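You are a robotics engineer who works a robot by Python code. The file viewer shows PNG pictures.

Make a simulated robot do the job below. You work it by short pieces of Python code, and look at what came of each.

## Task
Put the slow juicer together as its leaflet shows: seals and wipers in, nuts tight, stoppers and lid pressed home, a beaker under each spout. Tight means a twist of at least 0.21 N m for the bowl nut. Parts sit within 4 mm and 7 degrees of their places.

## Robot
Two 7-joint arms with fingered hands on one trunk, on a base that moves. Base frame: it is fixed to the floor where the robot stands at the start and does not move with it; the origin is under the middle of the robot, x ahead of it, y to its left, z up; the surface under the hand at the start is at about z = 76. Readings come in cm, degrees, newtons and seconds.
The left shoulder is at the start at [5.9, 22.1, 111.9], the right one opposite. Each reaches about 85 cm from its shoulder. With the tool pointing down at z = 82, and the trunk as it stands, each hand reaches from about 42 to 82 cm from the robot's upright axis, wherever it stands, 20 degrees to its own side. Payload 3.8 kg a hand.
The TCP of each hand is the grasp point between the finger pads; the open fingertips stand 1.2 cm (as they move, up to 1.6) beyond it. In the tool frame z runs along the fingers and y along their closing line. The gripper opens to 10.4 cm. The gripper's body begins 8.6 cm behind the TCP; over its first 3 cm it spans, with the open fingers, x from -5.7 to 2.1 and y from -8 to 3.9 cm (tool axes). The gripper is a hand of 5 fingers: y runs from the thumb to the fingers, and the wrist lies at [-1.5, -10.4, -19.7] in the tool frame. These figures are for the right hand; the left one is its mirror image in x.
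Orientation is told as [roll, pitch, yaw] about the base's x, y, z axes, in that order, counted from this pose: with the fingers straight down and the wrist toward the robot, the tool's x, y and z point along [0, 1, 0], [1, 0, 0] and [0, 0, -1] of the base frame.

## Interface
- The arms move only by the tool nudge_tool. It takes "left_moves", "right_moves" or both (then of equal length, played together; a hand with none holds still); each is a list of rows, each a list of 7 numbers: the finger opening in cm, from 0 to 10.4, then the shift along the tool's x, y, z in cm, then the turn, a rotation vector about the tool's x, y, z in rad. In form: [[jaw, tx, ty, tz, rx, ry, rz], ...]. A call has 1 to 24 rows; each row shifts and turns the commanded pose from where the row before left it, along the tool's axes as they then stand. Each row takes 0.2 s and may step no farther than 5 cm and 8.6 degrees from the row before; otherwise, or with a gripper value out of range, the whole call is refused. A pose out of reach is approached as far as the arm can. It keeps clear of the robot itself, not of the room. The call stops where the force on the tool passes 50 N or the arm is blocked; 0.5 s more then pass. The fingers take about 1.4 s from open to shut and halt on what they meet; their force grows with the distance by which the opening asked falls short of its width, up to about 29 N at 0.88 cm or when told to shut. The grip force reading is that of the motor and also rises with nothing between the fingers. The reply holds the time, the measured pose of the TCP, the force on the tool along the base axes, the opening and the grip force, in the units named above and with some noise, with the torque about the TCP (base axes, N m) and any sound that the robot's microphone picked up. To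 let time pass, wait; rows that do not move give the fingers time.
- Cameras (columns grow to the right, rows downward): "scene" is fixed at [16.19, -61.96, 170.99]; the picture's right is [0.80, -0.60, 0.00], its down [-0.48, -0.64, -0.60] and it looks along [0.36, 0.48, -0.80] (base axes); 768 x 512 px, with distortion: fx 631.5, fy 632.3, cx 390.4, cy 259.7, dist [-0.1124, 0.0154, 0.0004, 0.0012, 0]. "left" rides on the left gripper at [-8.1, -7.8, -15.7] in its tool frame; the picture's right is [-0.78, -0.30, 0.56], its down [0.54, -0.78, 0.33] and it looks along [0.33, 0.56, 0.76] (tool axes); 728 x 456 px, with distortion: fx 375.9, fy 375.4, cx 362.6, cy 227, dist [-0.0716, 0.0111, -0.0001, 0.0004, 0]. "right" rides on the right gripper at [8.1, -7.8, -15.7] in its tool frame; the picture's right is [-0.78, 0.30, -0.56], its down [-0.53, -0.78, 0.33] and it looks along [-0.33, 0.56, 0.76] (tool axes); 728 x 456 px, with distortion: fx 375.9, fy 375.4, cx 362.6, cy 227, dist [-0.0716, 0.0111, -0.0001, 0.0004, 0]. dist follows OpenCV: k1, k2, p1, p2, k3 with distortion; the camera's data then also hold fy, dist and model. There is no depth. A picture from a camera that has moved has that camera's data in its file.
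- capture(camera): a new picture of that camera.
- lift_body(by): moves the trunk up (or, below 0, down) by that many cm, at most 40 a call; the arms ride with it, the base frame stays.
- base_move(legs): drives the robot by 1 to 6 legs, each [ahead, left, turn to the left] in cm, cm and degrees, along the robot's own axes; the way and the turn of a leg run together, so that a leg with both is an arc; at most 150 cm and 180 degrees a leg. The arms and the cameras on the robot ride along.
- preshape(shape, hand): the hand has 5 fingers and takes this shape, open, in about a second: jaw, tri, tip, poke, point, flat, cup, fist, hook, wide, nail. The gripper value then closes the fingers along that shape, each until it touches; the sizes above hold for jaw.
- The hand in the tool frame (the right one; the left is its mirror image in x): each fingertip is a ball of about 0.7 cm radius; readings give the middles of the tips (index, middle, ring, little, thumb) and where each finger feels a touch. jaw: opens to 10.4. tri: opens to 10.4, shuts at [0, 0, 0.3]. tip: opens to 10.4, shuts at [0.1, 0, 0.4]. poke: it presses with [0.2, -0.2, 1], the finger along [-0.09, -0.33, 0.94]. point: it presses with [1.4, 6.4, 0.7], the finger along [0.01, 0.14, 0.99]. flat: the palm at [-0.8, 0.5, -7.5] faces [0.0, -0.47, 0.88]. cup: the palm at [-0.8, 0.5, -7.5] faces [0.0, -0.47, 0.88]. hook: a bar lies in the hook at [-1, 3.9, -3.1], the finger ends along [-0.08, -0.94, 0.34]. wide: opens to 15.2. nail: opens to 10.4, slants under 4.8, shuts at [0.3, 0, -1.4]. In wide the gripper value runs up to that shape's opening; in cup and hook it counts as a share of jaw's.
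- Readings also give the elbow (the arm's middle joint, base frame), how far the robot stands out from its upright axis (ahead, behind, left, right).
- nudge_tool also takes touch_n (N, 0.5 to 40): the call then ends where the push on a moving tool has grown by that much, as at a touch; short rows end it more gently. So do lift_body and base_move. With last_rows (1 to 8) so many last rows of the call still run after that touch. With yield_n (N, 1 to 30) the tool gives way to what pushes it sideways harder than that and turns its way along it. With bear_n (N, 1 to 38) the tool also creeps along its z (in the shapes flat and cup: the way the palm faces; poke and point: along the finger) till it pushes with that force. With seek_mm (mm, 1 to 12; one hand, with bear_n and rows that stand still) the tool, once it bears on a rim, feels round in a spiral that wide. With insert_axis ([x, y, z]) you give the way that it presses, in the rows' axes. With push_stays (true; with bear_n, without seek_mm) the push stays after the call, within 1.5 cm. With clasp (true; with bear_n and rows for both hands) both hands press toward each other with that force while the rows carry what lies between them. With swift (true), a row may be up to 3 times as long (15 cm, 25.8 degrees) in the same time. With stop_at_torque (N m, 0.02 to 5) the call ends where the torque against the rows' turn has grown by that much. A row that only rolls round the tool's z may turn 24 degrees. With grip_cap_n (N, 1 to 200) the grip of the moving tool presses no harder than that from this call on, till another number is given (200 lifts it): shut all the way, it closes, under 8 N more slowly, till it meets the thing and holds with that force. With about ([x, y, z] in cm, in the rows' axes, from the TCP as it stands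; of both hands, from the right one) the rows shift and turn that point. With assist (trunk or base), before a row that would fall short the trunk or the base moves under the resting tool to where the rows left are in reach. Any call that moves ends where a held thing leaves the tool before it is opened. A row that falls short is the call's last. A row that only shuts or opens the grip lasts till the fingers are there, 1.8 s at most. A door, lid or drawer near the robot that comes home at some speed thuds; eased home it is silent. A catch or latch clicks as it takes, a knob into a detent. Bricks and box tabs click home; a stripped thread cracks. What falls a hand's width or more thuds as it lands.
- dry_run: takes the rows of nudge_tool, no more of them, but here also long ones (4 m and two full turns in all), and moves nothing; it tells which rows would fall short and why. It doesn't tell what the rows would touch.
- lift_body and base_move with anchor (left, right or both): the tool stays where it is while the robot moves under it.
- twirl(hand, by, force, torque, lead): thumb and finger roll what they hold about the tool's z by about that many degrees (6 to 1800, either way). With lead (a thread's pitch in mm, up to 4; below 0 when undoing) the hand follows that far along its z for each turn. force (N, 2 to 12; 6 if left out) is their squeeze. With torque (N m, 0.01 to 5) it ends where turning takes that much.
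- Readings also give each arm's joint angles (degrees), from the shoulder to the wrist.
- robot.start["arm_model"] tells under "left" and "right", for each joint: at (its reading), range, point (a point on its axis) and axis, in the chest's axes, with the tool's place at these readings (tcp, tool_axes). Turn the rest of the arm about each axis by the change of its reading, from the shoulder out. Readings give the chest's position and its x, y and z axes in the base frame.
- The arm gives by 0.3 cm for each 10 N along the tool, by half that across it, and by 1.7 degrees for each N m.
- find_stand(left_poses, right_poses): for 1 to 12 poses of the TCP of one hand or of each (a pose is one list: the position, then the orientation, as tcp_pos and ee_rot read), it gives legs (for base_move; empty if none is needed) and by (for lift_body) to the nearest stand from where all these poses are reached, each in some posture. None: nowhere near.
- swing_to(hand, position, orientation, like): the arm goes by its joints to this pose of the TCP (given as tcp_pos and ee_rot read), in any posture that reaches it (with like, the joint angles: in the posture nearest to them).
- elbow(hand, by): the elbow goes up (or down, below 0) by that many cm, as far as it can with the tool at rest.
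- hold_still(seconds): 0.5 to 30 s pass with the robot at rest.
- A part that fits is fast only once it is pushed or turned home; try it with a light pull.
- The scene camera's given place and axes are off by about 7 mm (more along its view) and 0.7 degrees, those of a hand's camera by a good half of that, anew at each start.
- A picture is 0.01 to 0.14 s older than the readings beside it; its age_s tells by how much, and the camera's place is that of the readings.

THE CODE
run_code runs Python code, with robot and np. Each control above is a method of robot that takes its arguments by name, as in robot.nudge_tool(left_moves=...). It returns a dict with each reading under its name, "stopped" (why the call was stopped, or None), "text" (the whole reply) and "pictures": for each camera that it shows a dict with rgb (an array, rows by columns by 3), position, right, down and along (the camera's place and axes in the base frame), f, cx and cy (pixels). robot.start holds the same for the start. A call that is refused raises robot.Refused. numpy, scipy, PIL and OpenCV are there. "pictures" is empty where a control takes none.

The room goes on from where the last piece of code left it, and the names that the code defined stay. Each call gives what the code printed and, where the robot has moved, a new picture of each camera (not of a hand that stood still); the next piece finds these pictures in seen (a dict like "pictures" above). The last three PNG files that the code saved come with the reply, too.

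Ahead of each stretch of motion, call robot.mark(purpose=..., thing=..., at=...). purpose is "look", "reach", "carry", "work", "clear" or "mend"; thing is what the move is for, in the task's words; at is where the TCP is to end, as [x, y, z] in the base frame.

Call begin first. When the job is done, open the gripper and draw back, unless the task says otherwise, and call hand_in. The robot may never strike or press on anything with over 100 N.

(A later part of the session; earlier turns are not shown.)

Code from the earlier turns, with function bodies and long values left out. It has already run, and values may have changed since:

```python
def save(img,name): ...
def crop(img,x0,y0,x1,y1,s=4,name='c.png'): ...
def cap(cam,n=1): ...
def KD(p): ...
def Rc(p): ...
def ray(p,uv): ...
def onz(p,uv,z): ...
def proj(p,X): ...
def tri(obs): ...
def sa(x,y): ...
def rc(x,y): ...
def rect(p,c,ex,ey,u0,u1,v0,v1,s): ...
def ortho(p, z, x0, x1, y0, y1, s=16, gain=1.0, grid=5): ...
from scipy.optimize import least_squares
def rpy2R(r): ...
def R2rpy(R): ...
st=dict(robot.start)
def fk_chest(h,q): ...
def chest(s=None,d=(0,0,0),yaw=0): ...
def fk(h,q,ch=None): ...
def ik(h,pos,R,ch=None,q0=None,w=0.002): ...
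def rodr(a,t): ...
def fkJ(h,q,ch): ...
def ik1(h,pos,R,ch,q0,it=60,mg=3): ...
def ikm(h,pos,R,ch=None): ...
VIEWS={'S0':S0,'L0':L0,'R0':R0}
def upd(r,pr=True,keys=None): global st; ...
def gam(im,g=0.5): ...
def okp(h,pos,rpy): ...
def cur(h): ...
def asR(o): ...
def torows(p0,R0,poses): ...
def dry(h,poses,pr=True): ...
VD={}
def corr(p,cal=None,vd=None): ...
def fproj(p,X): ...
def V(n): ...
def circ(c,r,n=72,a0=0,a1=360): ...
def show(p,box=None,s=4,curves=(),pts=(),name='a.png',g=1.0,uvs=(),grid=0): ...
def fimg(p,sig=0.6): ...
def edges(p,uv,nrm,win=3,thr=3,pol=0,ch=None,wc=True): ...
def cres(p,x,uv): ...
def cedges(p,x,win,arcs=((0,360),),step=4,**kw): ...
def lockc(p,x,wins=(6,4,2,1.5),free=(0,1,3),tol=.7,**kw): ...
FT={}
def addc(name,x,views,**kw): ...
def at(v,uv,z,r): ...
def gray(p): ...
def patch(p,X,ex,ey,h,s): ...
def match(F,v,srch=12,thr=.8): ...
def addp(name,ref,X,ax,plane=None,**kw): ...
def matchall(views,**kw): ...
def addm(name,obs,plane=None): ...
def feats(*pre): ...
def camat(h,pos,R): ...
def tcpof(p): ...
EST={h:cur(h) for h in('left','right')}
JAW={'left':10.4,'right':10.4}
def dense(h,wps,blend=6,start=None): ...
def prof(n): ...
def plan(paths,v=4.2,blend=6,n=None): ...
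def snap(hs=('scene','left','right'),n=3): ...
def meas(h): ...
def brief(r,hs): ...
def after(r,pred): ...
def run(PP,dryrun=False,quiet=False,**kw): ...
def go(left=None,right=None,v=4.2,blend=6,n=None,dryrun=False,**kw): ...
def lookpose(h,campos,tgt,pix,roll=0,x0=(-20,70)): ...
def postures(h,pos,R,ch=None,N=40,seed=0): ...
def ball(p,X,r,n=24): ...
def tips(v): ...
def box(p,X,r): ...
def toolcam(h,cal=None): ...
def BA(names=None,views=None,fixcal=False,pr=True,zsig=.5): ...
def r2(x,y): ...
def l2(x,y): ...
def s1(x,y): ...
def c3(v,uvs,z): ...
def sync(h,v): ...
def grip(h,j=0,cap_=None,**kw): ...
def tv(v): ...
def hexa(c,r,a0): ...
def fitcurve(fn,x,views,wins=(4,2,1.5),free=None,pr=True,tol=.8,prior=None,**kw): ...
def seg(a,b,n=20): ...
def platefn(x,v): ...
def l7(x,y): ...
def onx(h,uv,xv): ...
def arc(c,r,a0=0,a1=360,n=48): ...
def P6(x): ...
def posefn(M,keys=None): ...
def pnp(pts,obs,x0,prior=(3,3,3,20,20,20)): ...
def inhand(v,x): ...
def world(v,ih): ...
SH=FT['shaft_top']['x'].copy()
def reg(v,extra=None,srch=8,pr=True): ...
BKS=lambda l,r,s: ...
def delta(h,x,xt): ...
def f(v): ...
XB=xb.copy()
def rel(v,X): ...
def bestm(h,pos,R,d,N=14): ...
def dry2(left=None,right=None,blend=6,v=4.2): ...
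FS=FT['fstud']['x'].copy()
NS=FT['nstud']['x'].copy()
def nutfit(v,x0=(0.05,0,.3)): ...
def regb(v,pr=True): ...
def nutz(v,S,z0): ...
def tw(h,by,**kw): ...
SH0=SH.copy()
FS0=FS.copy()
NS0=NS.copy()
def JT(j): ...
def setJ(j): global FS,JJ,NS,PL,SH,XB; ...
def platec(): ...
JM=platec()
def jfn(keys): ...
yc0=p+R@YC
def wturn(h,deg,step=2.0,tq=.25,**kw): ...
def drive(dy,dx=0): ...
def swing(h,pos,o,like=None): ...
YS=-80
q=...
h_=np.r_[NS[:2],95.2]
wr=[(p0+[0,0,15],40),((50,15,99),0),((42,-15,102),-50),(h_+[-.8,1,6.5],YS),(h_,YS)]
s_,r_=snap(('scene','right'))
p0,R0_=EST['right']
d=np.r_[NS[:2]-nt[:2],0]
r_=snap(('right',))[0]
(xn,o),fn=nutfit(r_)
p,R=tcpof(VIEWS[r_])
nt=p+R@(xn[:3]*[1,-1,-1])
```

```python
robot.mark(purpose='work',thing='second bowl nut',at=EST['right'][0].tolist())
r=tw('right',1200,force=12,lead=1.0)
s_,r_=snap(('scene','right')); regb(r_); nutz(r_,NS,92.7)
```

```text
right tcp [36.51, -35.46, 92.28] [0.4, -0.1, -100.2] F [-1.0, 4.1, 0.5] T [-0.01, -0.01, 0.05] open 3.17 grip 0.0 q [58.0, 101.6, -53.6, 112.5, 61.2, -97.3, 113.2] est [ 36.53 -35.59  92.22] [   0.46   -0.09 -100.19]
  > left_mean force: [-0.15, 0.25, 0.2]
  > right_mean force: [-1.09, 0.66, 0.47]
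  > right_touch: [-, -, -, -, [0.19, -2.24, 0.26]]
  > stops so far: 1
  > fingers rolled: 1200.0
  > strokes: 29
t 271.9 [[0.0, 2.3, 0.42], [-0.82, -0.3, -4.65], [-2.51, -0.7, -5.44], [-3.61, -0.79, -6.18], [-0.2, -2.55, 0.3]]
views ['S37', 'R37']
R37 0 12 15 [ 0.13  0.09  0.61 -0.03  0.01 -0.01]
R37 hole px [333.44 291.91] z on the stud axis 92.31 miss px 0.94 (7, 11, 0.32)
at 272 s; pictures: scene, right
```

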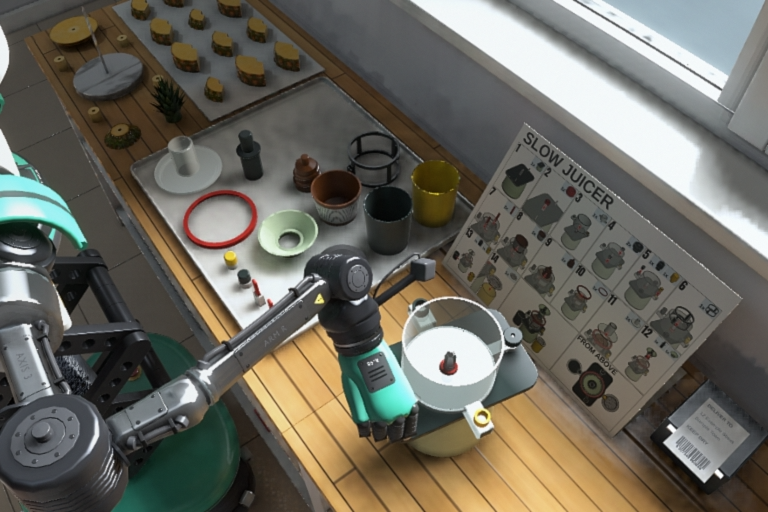

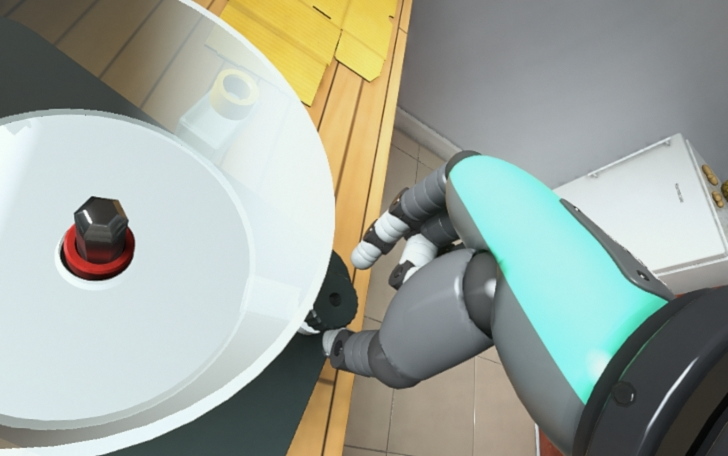

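```python
VD.pop('R37')
f_=onz(V('S37'),(512.7,335.3),92.68); c_=onz(V('S37'),(482.3,416.3),93.46); print(f_,c_)
j=least_squares(lambda j:np.r_[(JT(j)(FS0)-f_)[:2],(JT(j)(yc0)-c_)[:2]],JJ).x; print(j)
K={'S37':['rimfull','colfull','left']}
j,o=fitcurve(jfn(K),j,list(K),wins=(3,2,1.5),thr=3); setJ(j)
show(V('S37'),(350,280,560,470),5,curves=jfn({'S37':['rimfull','colfull','left','right','far']})(j,'S37'),pts=[SH,np.r_[FS[:2],92.68]],name='a.png',g=.8)
show(V('R37'),(40,160,440,400),3.4,curves=[circ(np.r_[NS[:2],92.68],1.3,24),JT(j)(JM['rimfull'])],pts=[SH],name='b.png',g=.6,grid=20)
print(onz(V('R37'),(335.7,298.8),92.68),onz(V('R37'),(99.5,211),94.5))
```

```text
[ 57.4  -36.33  92.68] [ 45.56 -42.9   93.46]
[-0.09  0.81  0.86]
   S37 77 100 0.24
[-0.03  0.94  0.06]
J [-0.03  0.94  0.06] shaft [ 47.84 -33.7   94.51] far [ 57.46 -36.31  92.24] near [ 37.83 -34.15  92.23] yaw -14.714331605866645
[ 37.79 -34.73  92.68] [ 47.91 -34.    94.5 ]
at 272 s; pictures: a.png, b.png
```

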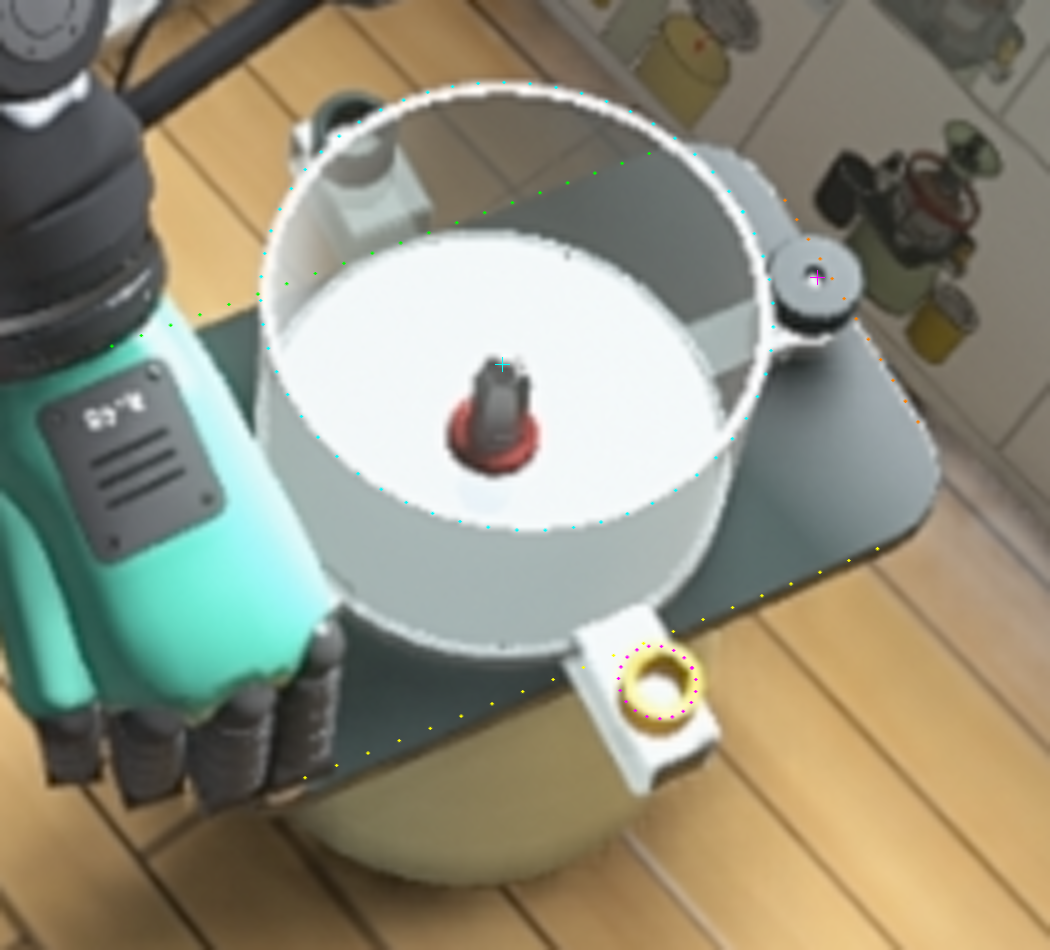

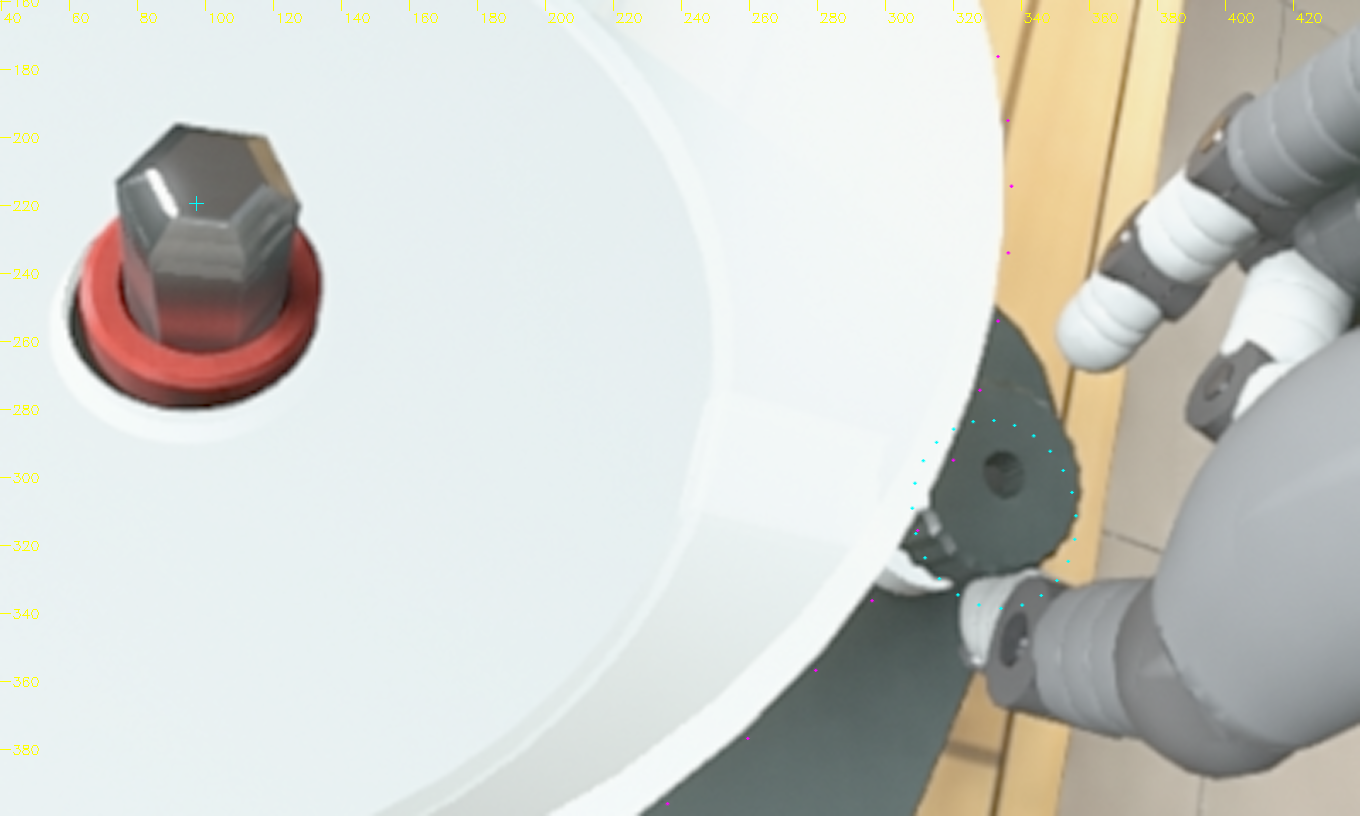

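```python
nn=rel('R37',onz(V('R37'),(335.0,299.0),92.68)); print(nn,EST['right'][0])
p0,R0_=EST['right']
robot.mark(purpose='mend',thing='second bowl nut',at=[nn[0],nn[1],92.45])
r=go(right=[(p0+[0,.5,.15],-98,4.4),(np.r_[nn[:2]+[-.4,0],92.45],-80,4.4),(np.r_[nn[:2],92.45],-58,4.0)],n=9,blend=3)
r_=snap(('right',))[0]
x,uv,q=lockc(V(r_),list(onz(V(r_),(358,289),92.7))+[.3],wins=(6,4,3,2),step=15,pol=1,free=(0,1)); p,R=tcpof(VIEWS[r_]); print(R.T@(x[:3]-p),q)
show(V(r_),(290,230,420,360),6,uvs=[uv],name='a.png',g=.6,grid=20)
```

```text
[ 37.81 -34.58  92.71] [ 36.53 -35.59  92.22]
right tcp [37.63, -34.81, 92.42] [-0.2, -0.2, -58.1] F [0.5, 0.4, 0.8] T [0.0, -0.05, -0.02] open 3.94 grip 0.1 q [59.0, 115.5, -60.2, 119.9, 62.7, -63.5, 79.1] est [ 37.78 -34.67  92.42] [ -0.06  -0.07 -58.04]
  > right joints allow a turn about the tool's z of: [60.0, -170.0]
  > stops so far: 1
views ['R38']
[ 0.21 -0.17 -0.4 ] (23, 24, 0.16)
at 274 s; pictures: scene, right, a.png
```

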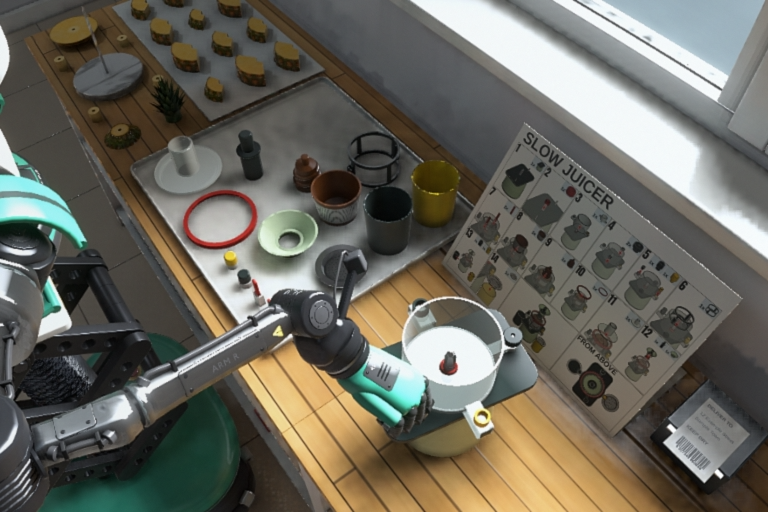

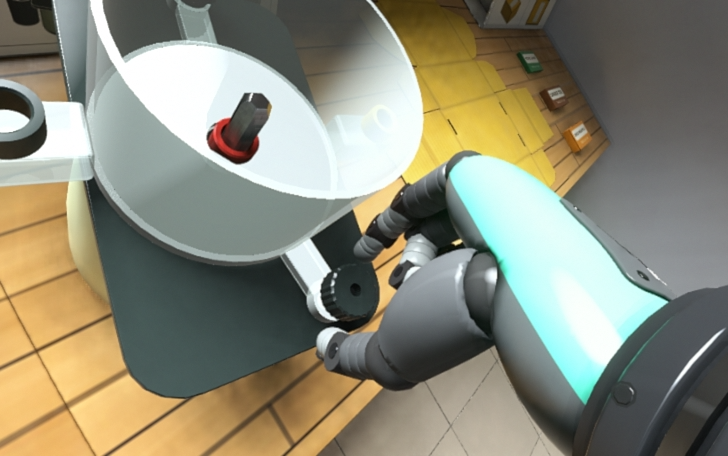

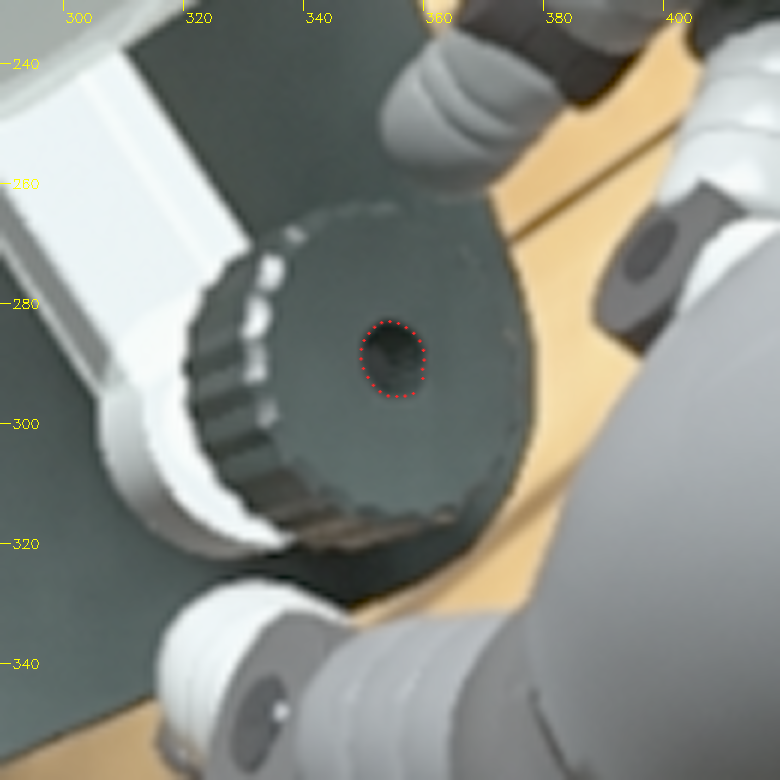

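```python
p0,R0_=EST['right']
r=go(right=[(p0+R0_@[.15,-.1,0],R0_,3.4)],n=2,quiet=True)
r=grip('right',0,200)
robot.mark(purpose='work',thing='second bowl nut',at=EST['right'][0].tolist())
r=wturn('right',38); s_,r_=snap(('scene','right'))
```

```text
right tcp [37.83, -34.74, 92.33] [-0.2, -0.2, -58.1] F [-0.7, 0.8, 0.7] T [-0.06, -0.02, -0.03] open 1.99 grip 28.8 q [59.0, 115.2, -60.0, 120.0, 62.5, -63.9, 79.5] est [ 37.89 -34.63  92.37] [ -0.12  -0.17 -58.08]
  > left_mean force: [-0.1, 0.0, 0.0]
  > right_mean force: [0.01, -0.28, 0.08]
  > right_touch: [[0.13, 1.29, 0.38], -, -, -, [-0.01, -1.41, 0.3]]
  > right joints allow a turn about the tool's z of: [60.0, -170.0]
  > stops so far: 1
[[0.06, 1.75, 0.42], [-0.82, -0.35, -5.18], [-2.5, -0.7, -6.04], [-3.53, -0.75, -6.61], [0.02, -1.91, 0.35]]
right tcp [37.87, -34.71, 92.35] [0.3, -0.2, -70.8] F [2.0, 0.4, -0.1] T [-0.03, -0.04, 0.27] open 1.91 grip 29.0 q [57.7, 111.1, -56.8, 119.1, 60.7, -74.9, 91.6] est [ 37.87 -34.67  92.37] [  0.25  -0.2  -70.85]
  > right_touch: [[0.02, 1.23, 0.36], -, -, -, [-0.11, -1.43, 0.26]]
  > right joints allow a turn about the tool's z of: [50.0, -180.0]
  > stops so far: 1
  > stopped in row 8 (right hand): the torque grew by the amount asked; the commanded pose is now the measured one
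turned 12.8 T0 [-0.06, -0.02, -0.03] [[0.23, 1.72, 0.43], [-0.81, -0.21, -5.8], [-2.46, -0.47, -6.55], [-3.68, -0.57, -7.02], [-0.32, -1.71, 0.2]]
views ['S39', 'R39']
at 279 s; pictures: scene, right
```

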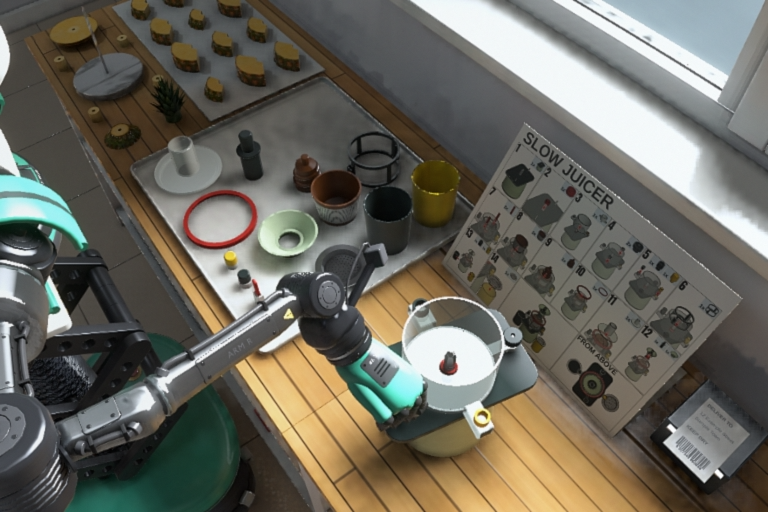

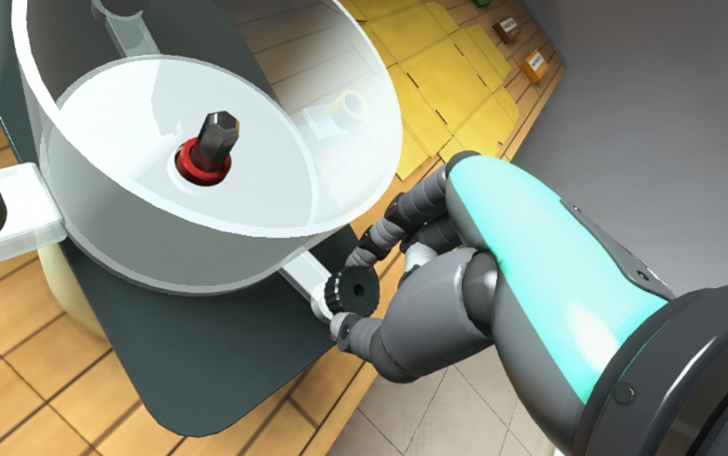

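```python
YSt=FT['ystop']['x'].copy(); DSt=FT['dstop']['x'].copy(); print(YSt,DSt)
p0,R0_=EST['right']
robot.mark(purpose='clear',thing='second bowl nut',at=(p0+[-1,1,9]).tolist())
grip('right',4.0)
for yw in(-25,-40):
    dry2(right=[(p0+[-1,.5,8.5],-70,5),((41,-12,100),-50),(YSt+[2,-2,12],yw),(YSt+[0,0,4.5],yw,4.4),(YSt+[0,0,-.4],yw,4.4)])
```

```text
[35.15 10.84 79.3 ] [35.19  5.84 79.23]
right tcp [37.86, -34.7, 92.37] [0.2, -0.2, -71.2] F [0.3, 0.3, 0.1] T [0.01, 0.01, 0.03] open 4.23 grip 0.0 q [57.7, 110.8, -56.7, 119.0, 60.7, -75.3, 91.9] est [ 37.87 -34.69  92.39] [  0.21  -0.22 -70.97]
  > left_mean force: [-0.13, -0.22, 0.12]
  > right_mean force: [0.92, -0.4, -0.35]
  > right joints allow a turn about the tool's z of: [50.0, -180.0]
  > stops so far: 1
[[-0.07, 2.65, 0.36], [-0.85, -0.39, -4.73], [-2.51, -0.64, -5.76], [-3.77, -0.77, -6.53], [-0.12, -2.79, 0.21]]
18 ['right hand would fall short: row 11, 12 (row 11: joint 4, 6 at its end (1 is at the shoulder); short by 1.1 cm and 1.0 degrees; another posture of the arm reaches the last pose; with assist the robot looks for a place from which the rows are in reach)']
18 ['every row is in reach']
at 281 s; pictures: scene, right
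```

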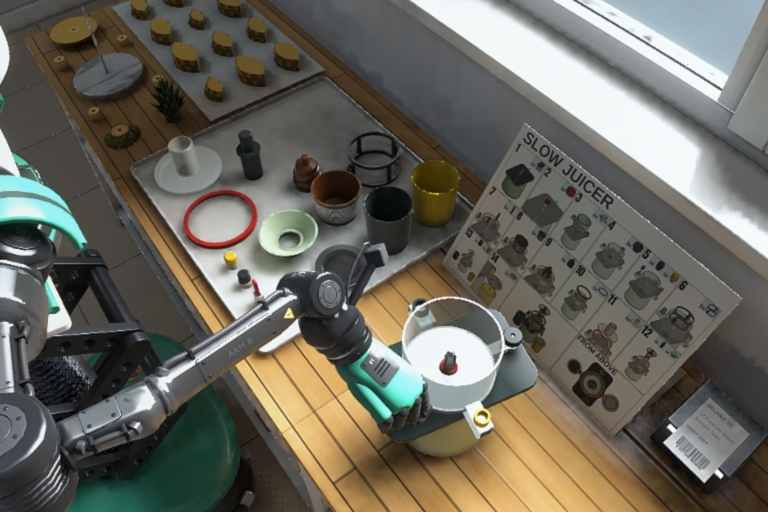

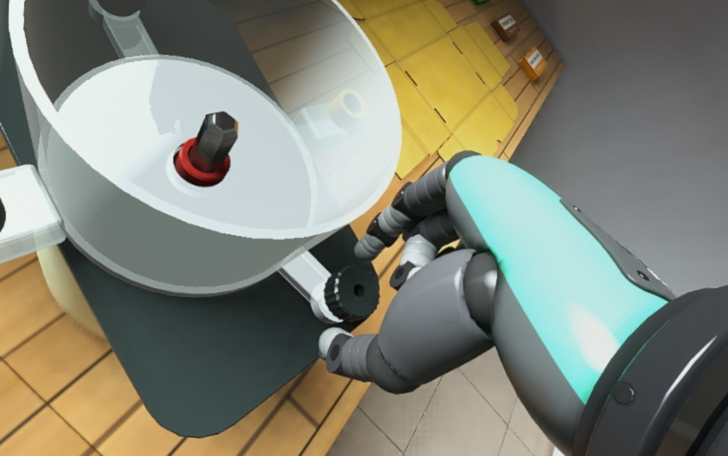

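```python
yw=-40
robot.mark(purpose='reach',thing='yellow stopper',at=(YSt+[0,0,-.4]).tolist())
r=go(right=[(p0+[-1,.5,8.5],-70,5),((41,-12,100),-50),(YSt+[2,-2,12],yw),(YSt+[0,0,6],yw,7)])
upd(robot.preshape(shape='tri',hand='right'),False); JAW['right']=10.4
s_,r_=snap(('scene','right'),5)
show(V(r_),(230,230,400,400),6,curves=[circ(YSt,1.0,24)],name='a.png',g=.8,grid=20)
show(V(s_),(350,280,560,470),6,curves=jfn({s_:['rimfull','colfull','left','right','far','near']})(JJ,s_),pts=[SH,np.r_[FS[:2],92.68],np.r_[NS[:2],92.68]],name='b.png',g=.8,grid=10)
```

```text
right tcp [35.25, 10.91, 85.21] [0.1, 0.0, -40.4] F [0.0, 0.5, 0.3] T [0.04, 0.0, -0.03] open 6.85 grip 0.0 q [107.0, 34.3, -111.1, 138.8, 60.1, -104.9, 145.0] est [35.22 10.85 85.27] [  0.    -0.01 -40.15]
  > right joints allow a turn about the tool's z of: [30.0, -10.0]
  > stops so far: 1
views ['S40', 'R40']
at 286 s; pictures: scene, right, a.png, b.png
```

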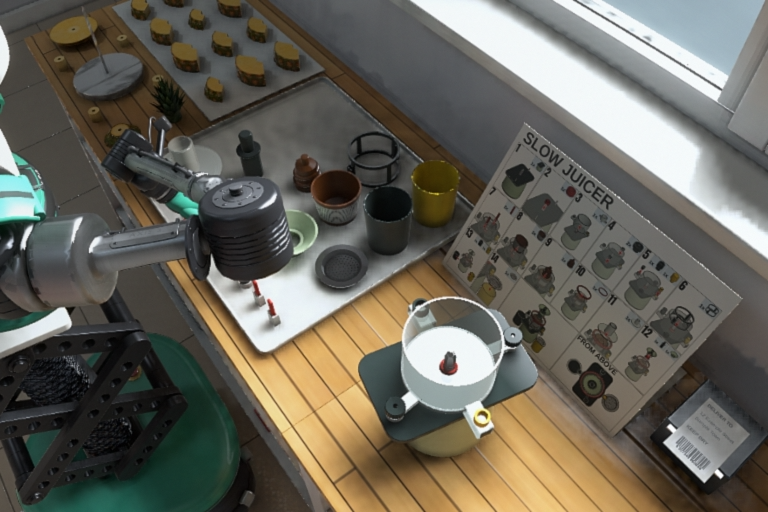

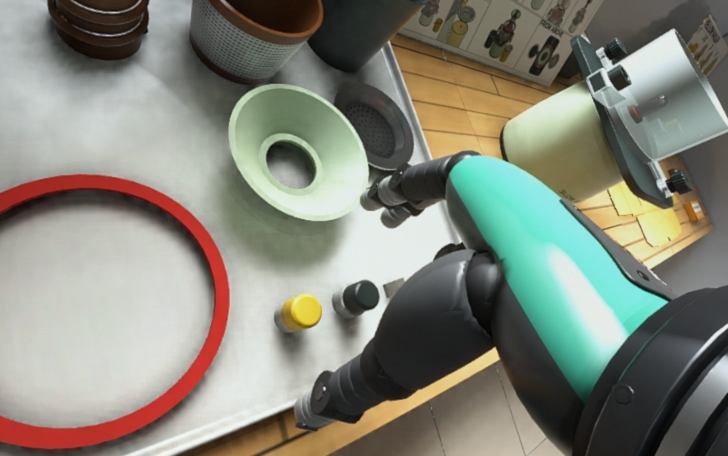

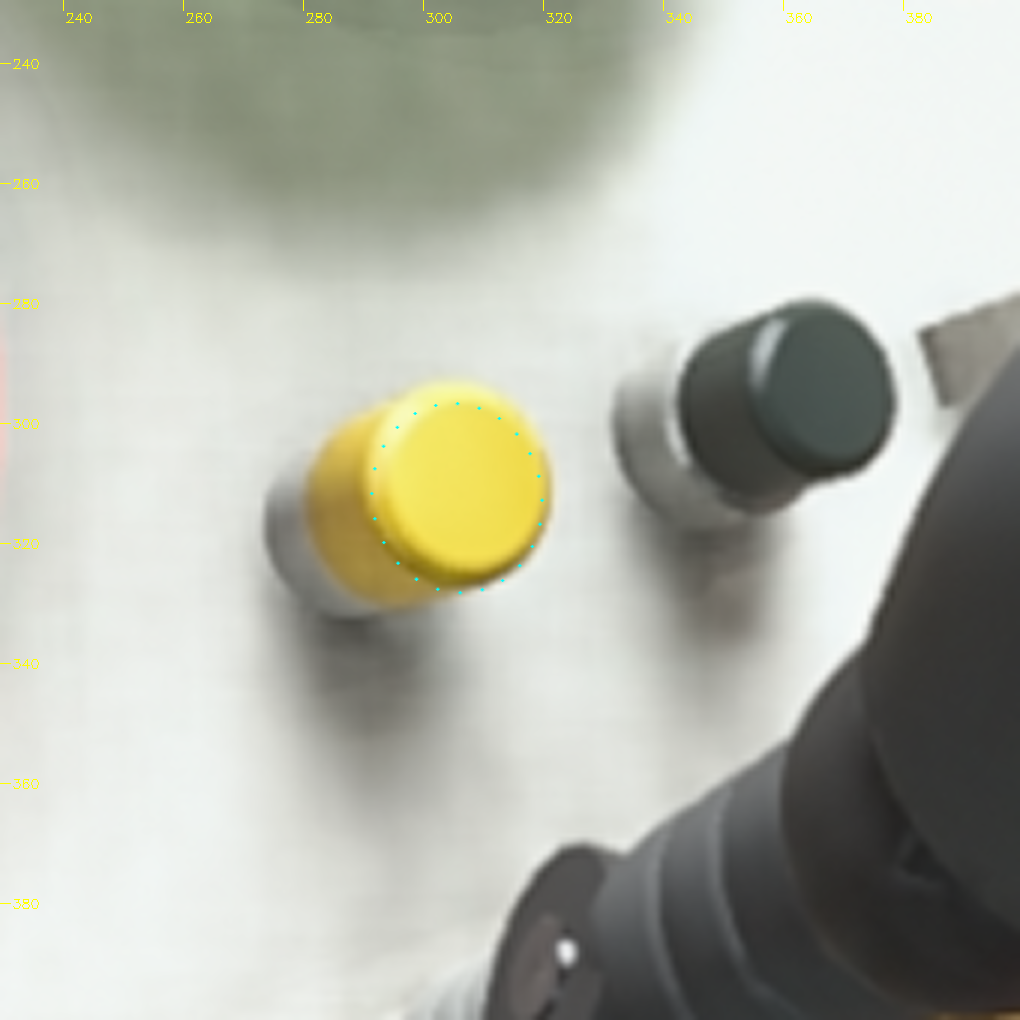

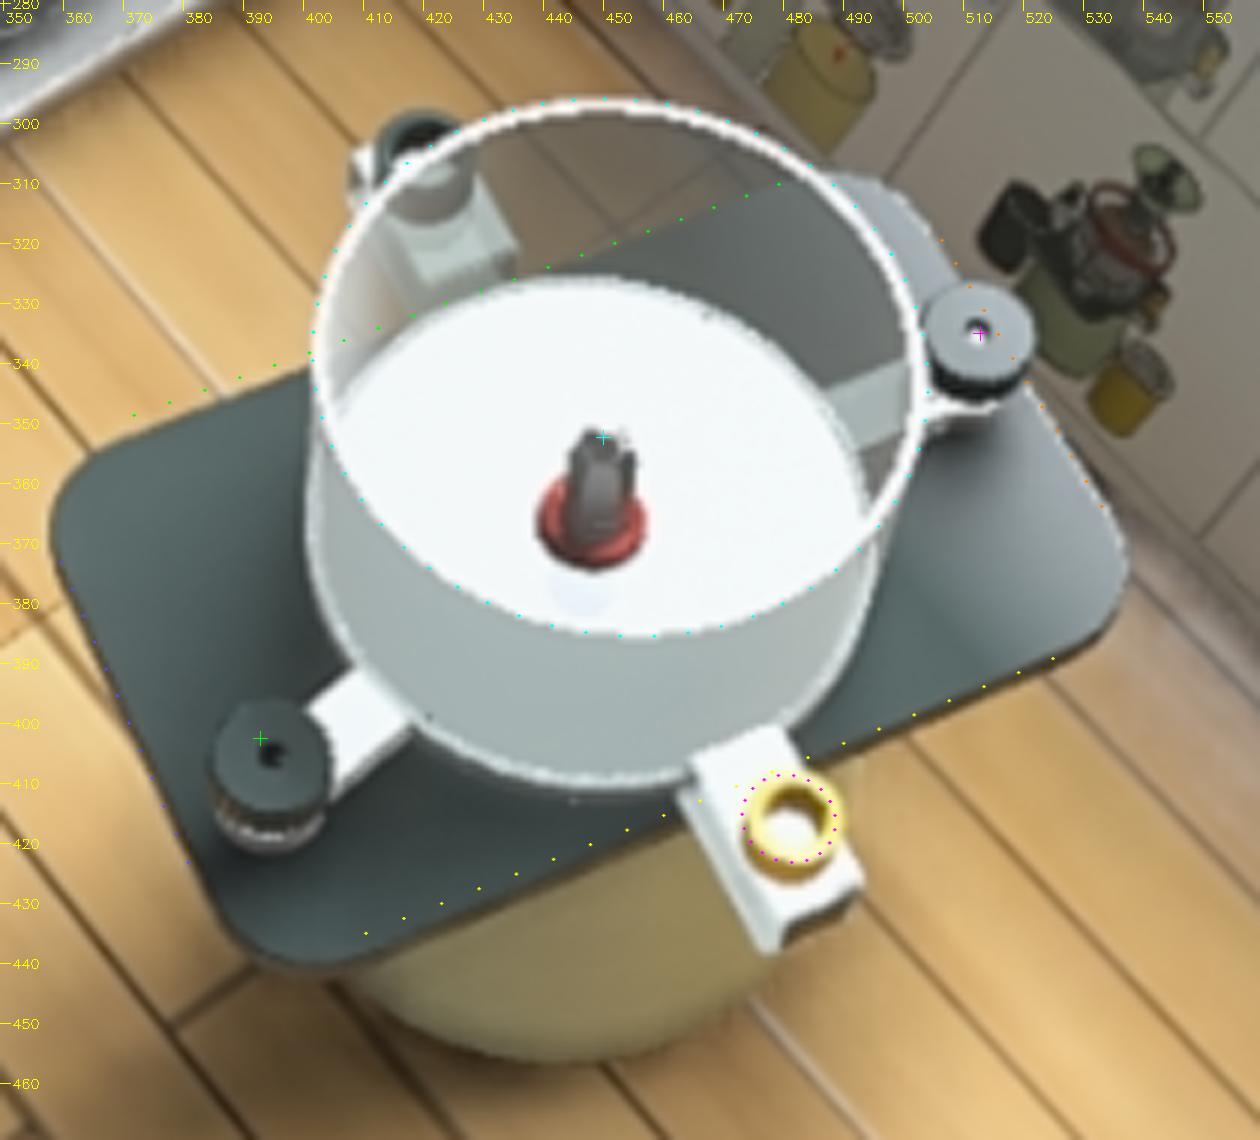

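```python
def jpts(v,near=None,far=None,shaft=None):
    o=[(a,onz(V(v),u,z)) for a,u,z in((NS0,near,92.68),(FS0,far,92.68),(SH0,shaft,94.5)) if u is not None]
    s=least_squares(lambda j:np.concatenate([(JT(j)(a)-b)[:2] for a,b in o]),JJ); print(s.fun); return s.x
setJ(jpts('S40',(394.7,405.0),(512.3,334.6),(449.8,353.3)))
x,uv,q=lockc(V('R40'),list(onz(V('R40'),(305.8,310.5),79.15))+[1.05],wins=(3,2,1.5),step=8,ch=(0,0,1),pol=1,arcs=((-170,10),),free=(0,1,3)); print(x,q)
y,uv2,q=lockc(V('R40'),[x[0],x[1],77.7,x[3]],wins=(3,2,1.5),step=8,ch=(1,0,-1),pol=-1,arcs=((50,150),),free=(2,)); print(y,q)
show(V('R40'),(260,280,340,345),10,uvs=[uv,uv2],name='a.png')
ys=rel('R40',x[:3]); print(ys)
tg=np.r_[ys[:2],78.85]-asR(yw)@[-.04,-.1,0]
r=go(right=[(tg+[0,0,4.5],yw,4.2),(tg,yw,3.8)],n=8,blend=.5)
r_=snap(('right',))[0]; show(V(r_),(300,240,420,350),7,curves=[circ(tcpof(VIEWS[r_])[0]*[1,1,0]+[0,0,79.15],1.05,24)],name='b.png')
```

```text
[-0.04  0.03  0.02  0.03  0.02 -0.05]
J [-0.11  0.81  1.58] shaft [ 47.76 -33.82  94.51] far [ 57.45 -36.18  92.24] near [ 37.76 -34.55  92.23] yaw -13.18734324519732
[35.21 10.56 79.15  0.95] (22, 23, 0.16)
[35.21 10.56 78.27  0.95] (3, 6, 0.43)
[35.05 10.5  79.18]
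right tcp [35.13, 10.56, 78.94] [0.0, 0.1, -39.8] F [-0.7, -0.2, 0.3] T [-0.01, 0.0, -0.02] open 3.91 grip 0.2 q [100.7, 32.1, -119.3, 134.9, 49.4, -100.7, 147.9] est [35.13 10.48 78.87] [ -0.01   0.03 -39.95]
  > right joints allow a turn about the tool's z of: [30.0, -40.0]
  > stops so far: 1
views ['R41']
at 290 s; pictures: scene, right, a.png, b.png
```

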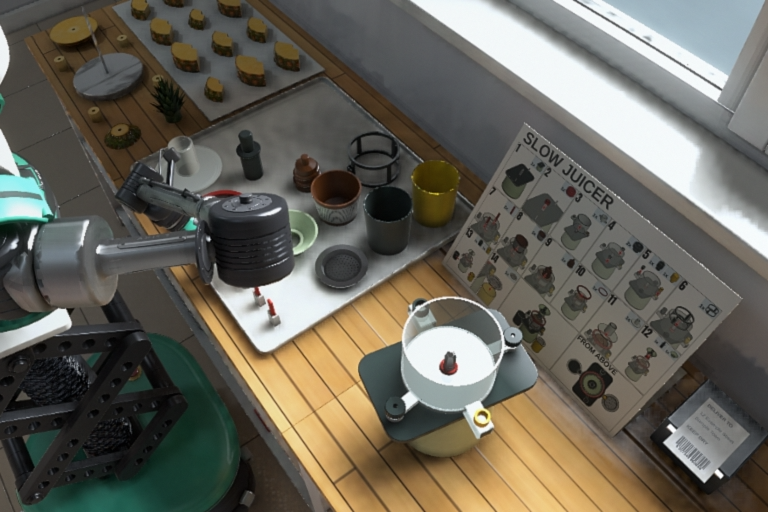

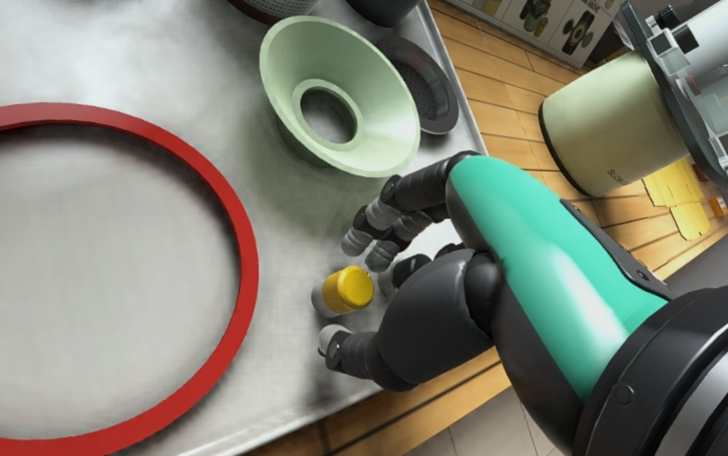

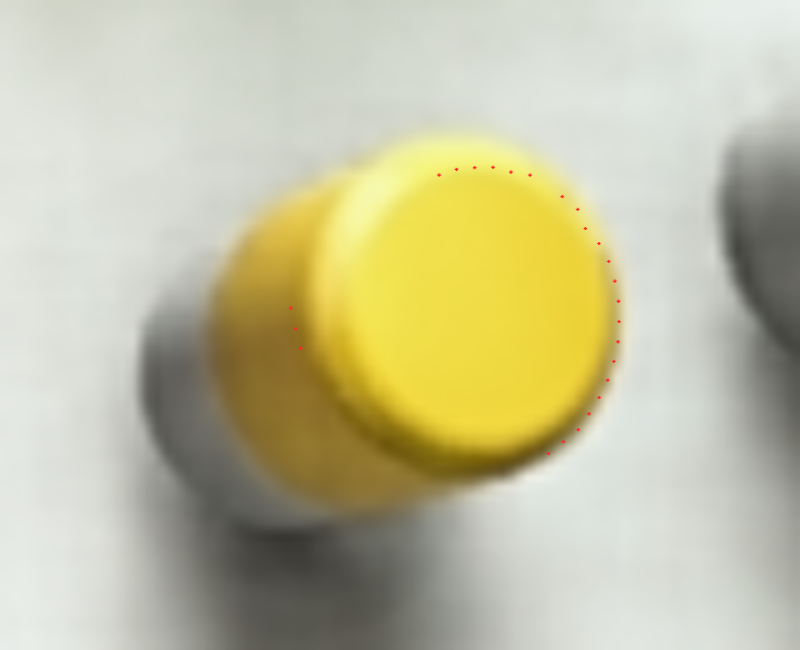

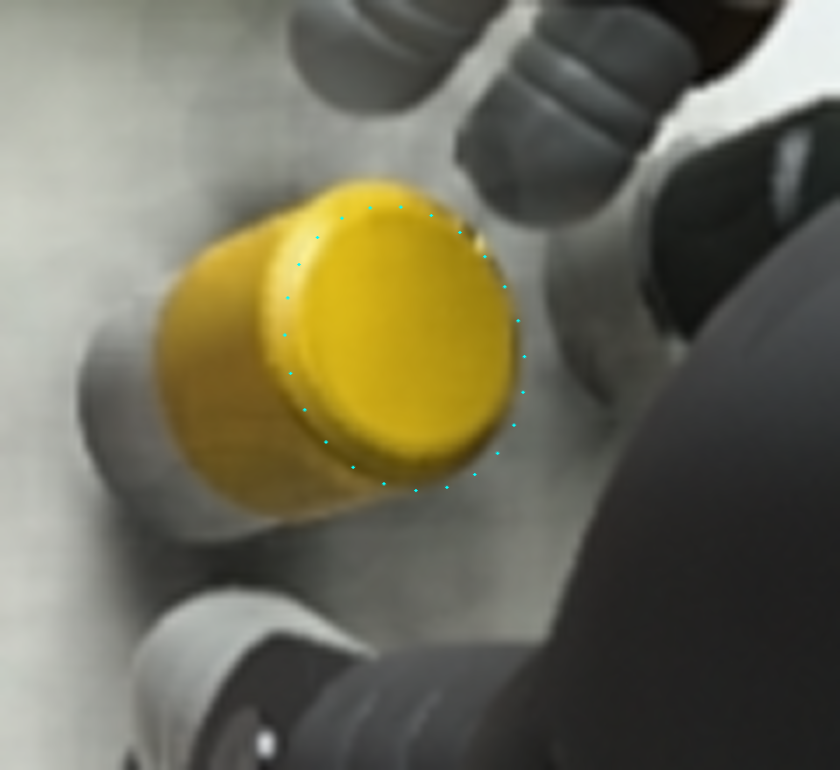

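```python
p0,R0_=EST['right']
r=go(right=[(p0+R0_@[.17,.12,0],R0_,3.2)],n=2,quiet=True)
r=grip('right',0,15); a0=snap(('right',))[0]
p0,R0_=EST['right']
robot.mark(purpose='carry',thing='yellow stopper',at=[45.7,-42.8,94.6])
wr=[(p0+[0,0,4],R0_),((44,9,94),-35),((52,4,103),-15)]
dry2(right=wr,blend=3)
r=go(right=wr,blend=3,v=3.5); a1=snap(('right',))[0]
save(np.hstack([show(V(v),(300,240,410,350),7,name=None,g=.9) for v in(a0,a1)]),'a.png')
```

```text
right tcp [35.34, 10.59, 78.91] [0.0, 0.1, -39.8] F [0.1, -0.3, -0.2] T [0.01, 0.02, 0.0] open 1.41 grip 10.5 q [100.8, 32.1, -119.2, 134.6, 49.5, -100.5, 147.5] est [35.35 10.55 78.88] [ -0.02   0.06 -39.89]
  > left_mean force: [-0.14, 0.08, 0.11]
  > right_mean force: [0.02, 0.01, -0.22]
  > right_touch: [[0.63, 0.69, 0.44], [-0.63, 0.62, 0.38], -, -, [0.04, -1.29, 0.29]]
  > right joints allow a turn about the tool's z of: [30.0, -40.0]
  > stops so far: 1
[[0.9, 1.1, 0.34], [-0.87, 0.96, 0.42], [-2.53, -0.73, -5.68], [-3.59, -0.82, -6.37], [-0.01, -1.77, 0.29]]
views ['R42']
10 ['every row is in reach']
right tcp [51.79, 4.08, 103.08] [0.2, -0.2, -15.3] F [0.6, -0.4, -0.7] T [-0.01, -0.01, -0.01] open 1.25 grip 10.2 q [123.1, 54.2, -98.2, 117.4, 70.8, -85.4, 78.4] est [ 51.94   4.   103.02] [  0.06  -0.1  -15.15]
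  > right_touch: [[0.7, 0.71, 0.36], [-0.59, 0.56, 0.39], -, -, [-0.03, -1.31, 0.31]]
  > right joints allow a turn about the tool's z of: [130.0, -210.0]
  > stops so far: 1
views ['R43']
at 296 s; pictures: scene, right, a.png
```

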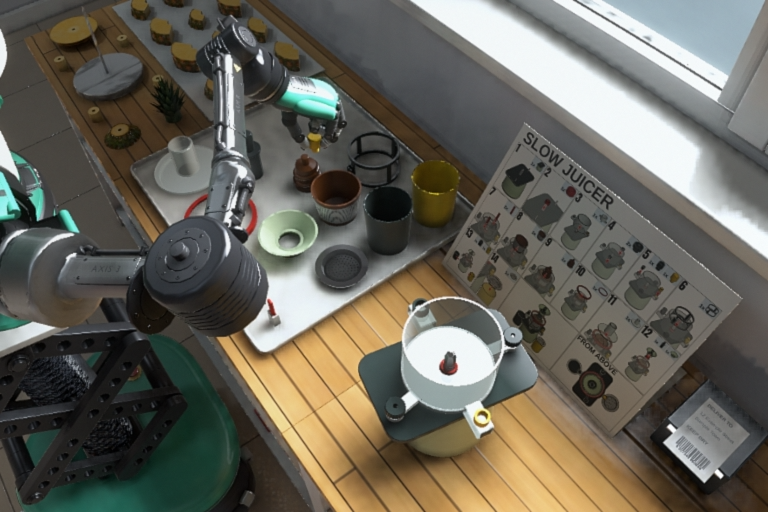

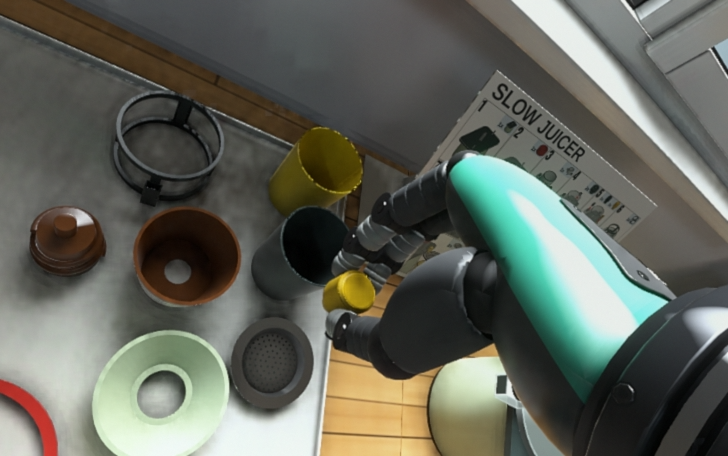

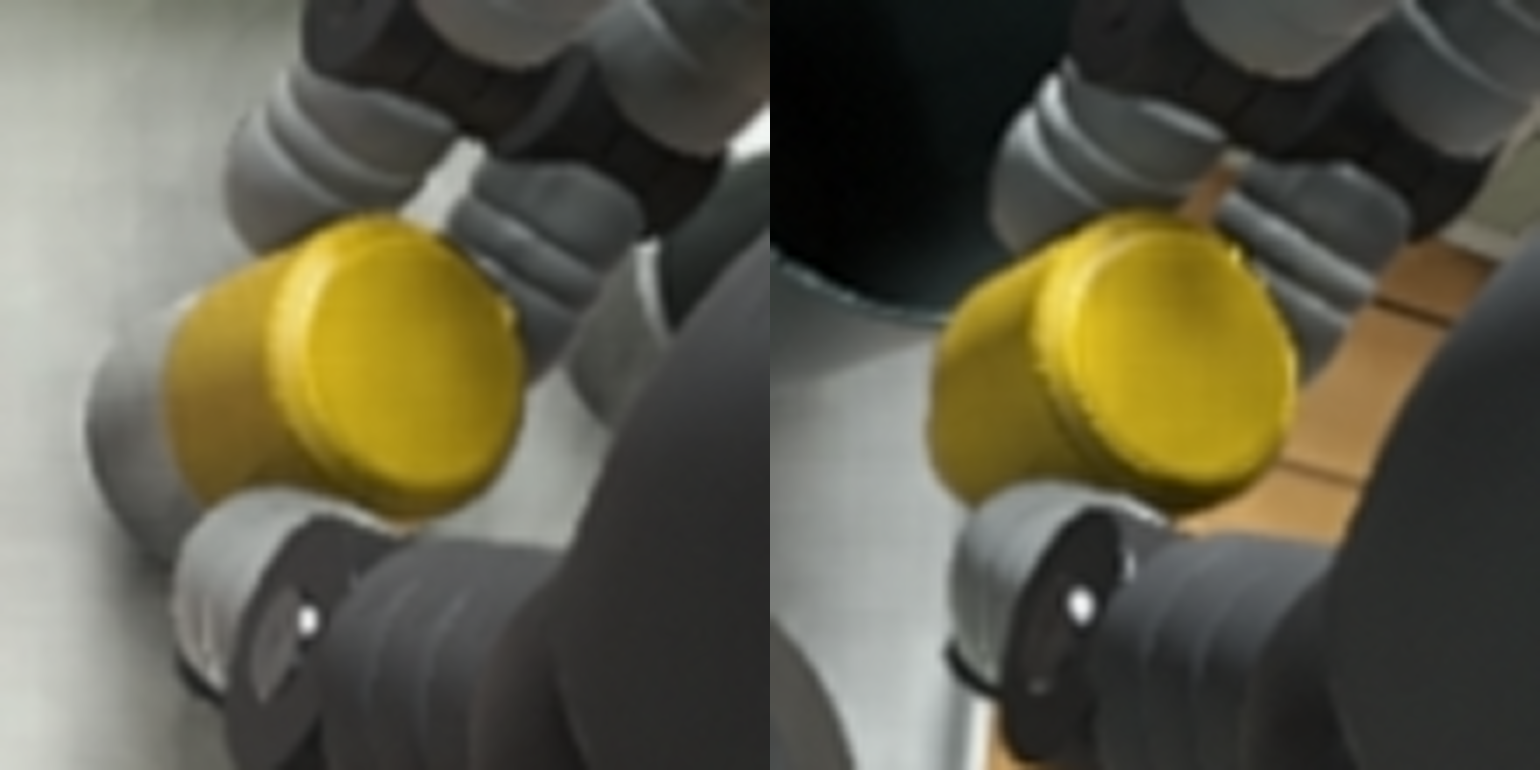

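```python
r=drive(-29.7)
p,R=P6(XB); YCw=JT(JJ)(yc0); print(YCw)
YY=-12
hr=np.r_[YCw[:2],97.0]-asR(YY)@[0,-.2,0]
wr=[(hr+[2,4,6.5],YY),(hr+[0,-.6,3.5],YY),(hr,YY)]
YD=-35
wl=[((42,14,98),-25,4.6),(DSt+[0,0,8],YD),(DSt+[0,0,5],YD,4.4)]
dry2(left=wl+[(DSt+[0,0,-.4],YD)],right=wr+[(hr+[0,0,-3],YY)],blend=3)
```

```text
left tcp [48.58, 31.36, 105.79] [-0.1, -0.2, -0.3] F [0.2, 0.0, -0.4] T [-0.03, 0.0, -0.02] open 4.87 grip 0.0 q [106.8, 88.9, -74.8, 111.8, 84.0, -76.5, 23.1] est [ 48.53  31.41 105.76] [ 0.   -0.18 -0.3 ]
right tcp [51.86, -25.82, 103.08] [0.1, -0.1, -15.1] F [-0.1, 1.2, -0.6] T [-0.02, -0.01, 0.0] open 1.25 grip 10.5 q [123.1, 54.2, -98.2, 117.4, 70.8, -85.4, 78.4] est [ 51.87 -25.8  103.03] [  0.08  -0.2  -15.17]
  > right_touch: [[0.63, 0.65, 0.43], [-0.6, 0.61, 0.39], -, -, [-0.04, -1.29, 0.36]]
  > stops so far: 1
[-0.33, -8.55, -0.0] [1.89, -8.33, 113.14]
[ 45.62 -42.95  93.48]
13 ['left hand would fall short: row 8, 9, 10 (row 8: joint 4 at its end (1 is at the shoulder); short by 1.1 cm and 1.0 degrees; another posture of the arm reaches the last pose; with assist the robot looks for a place from which the rows are in reach)']
at 298 s; pictures: scene, right, left
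```

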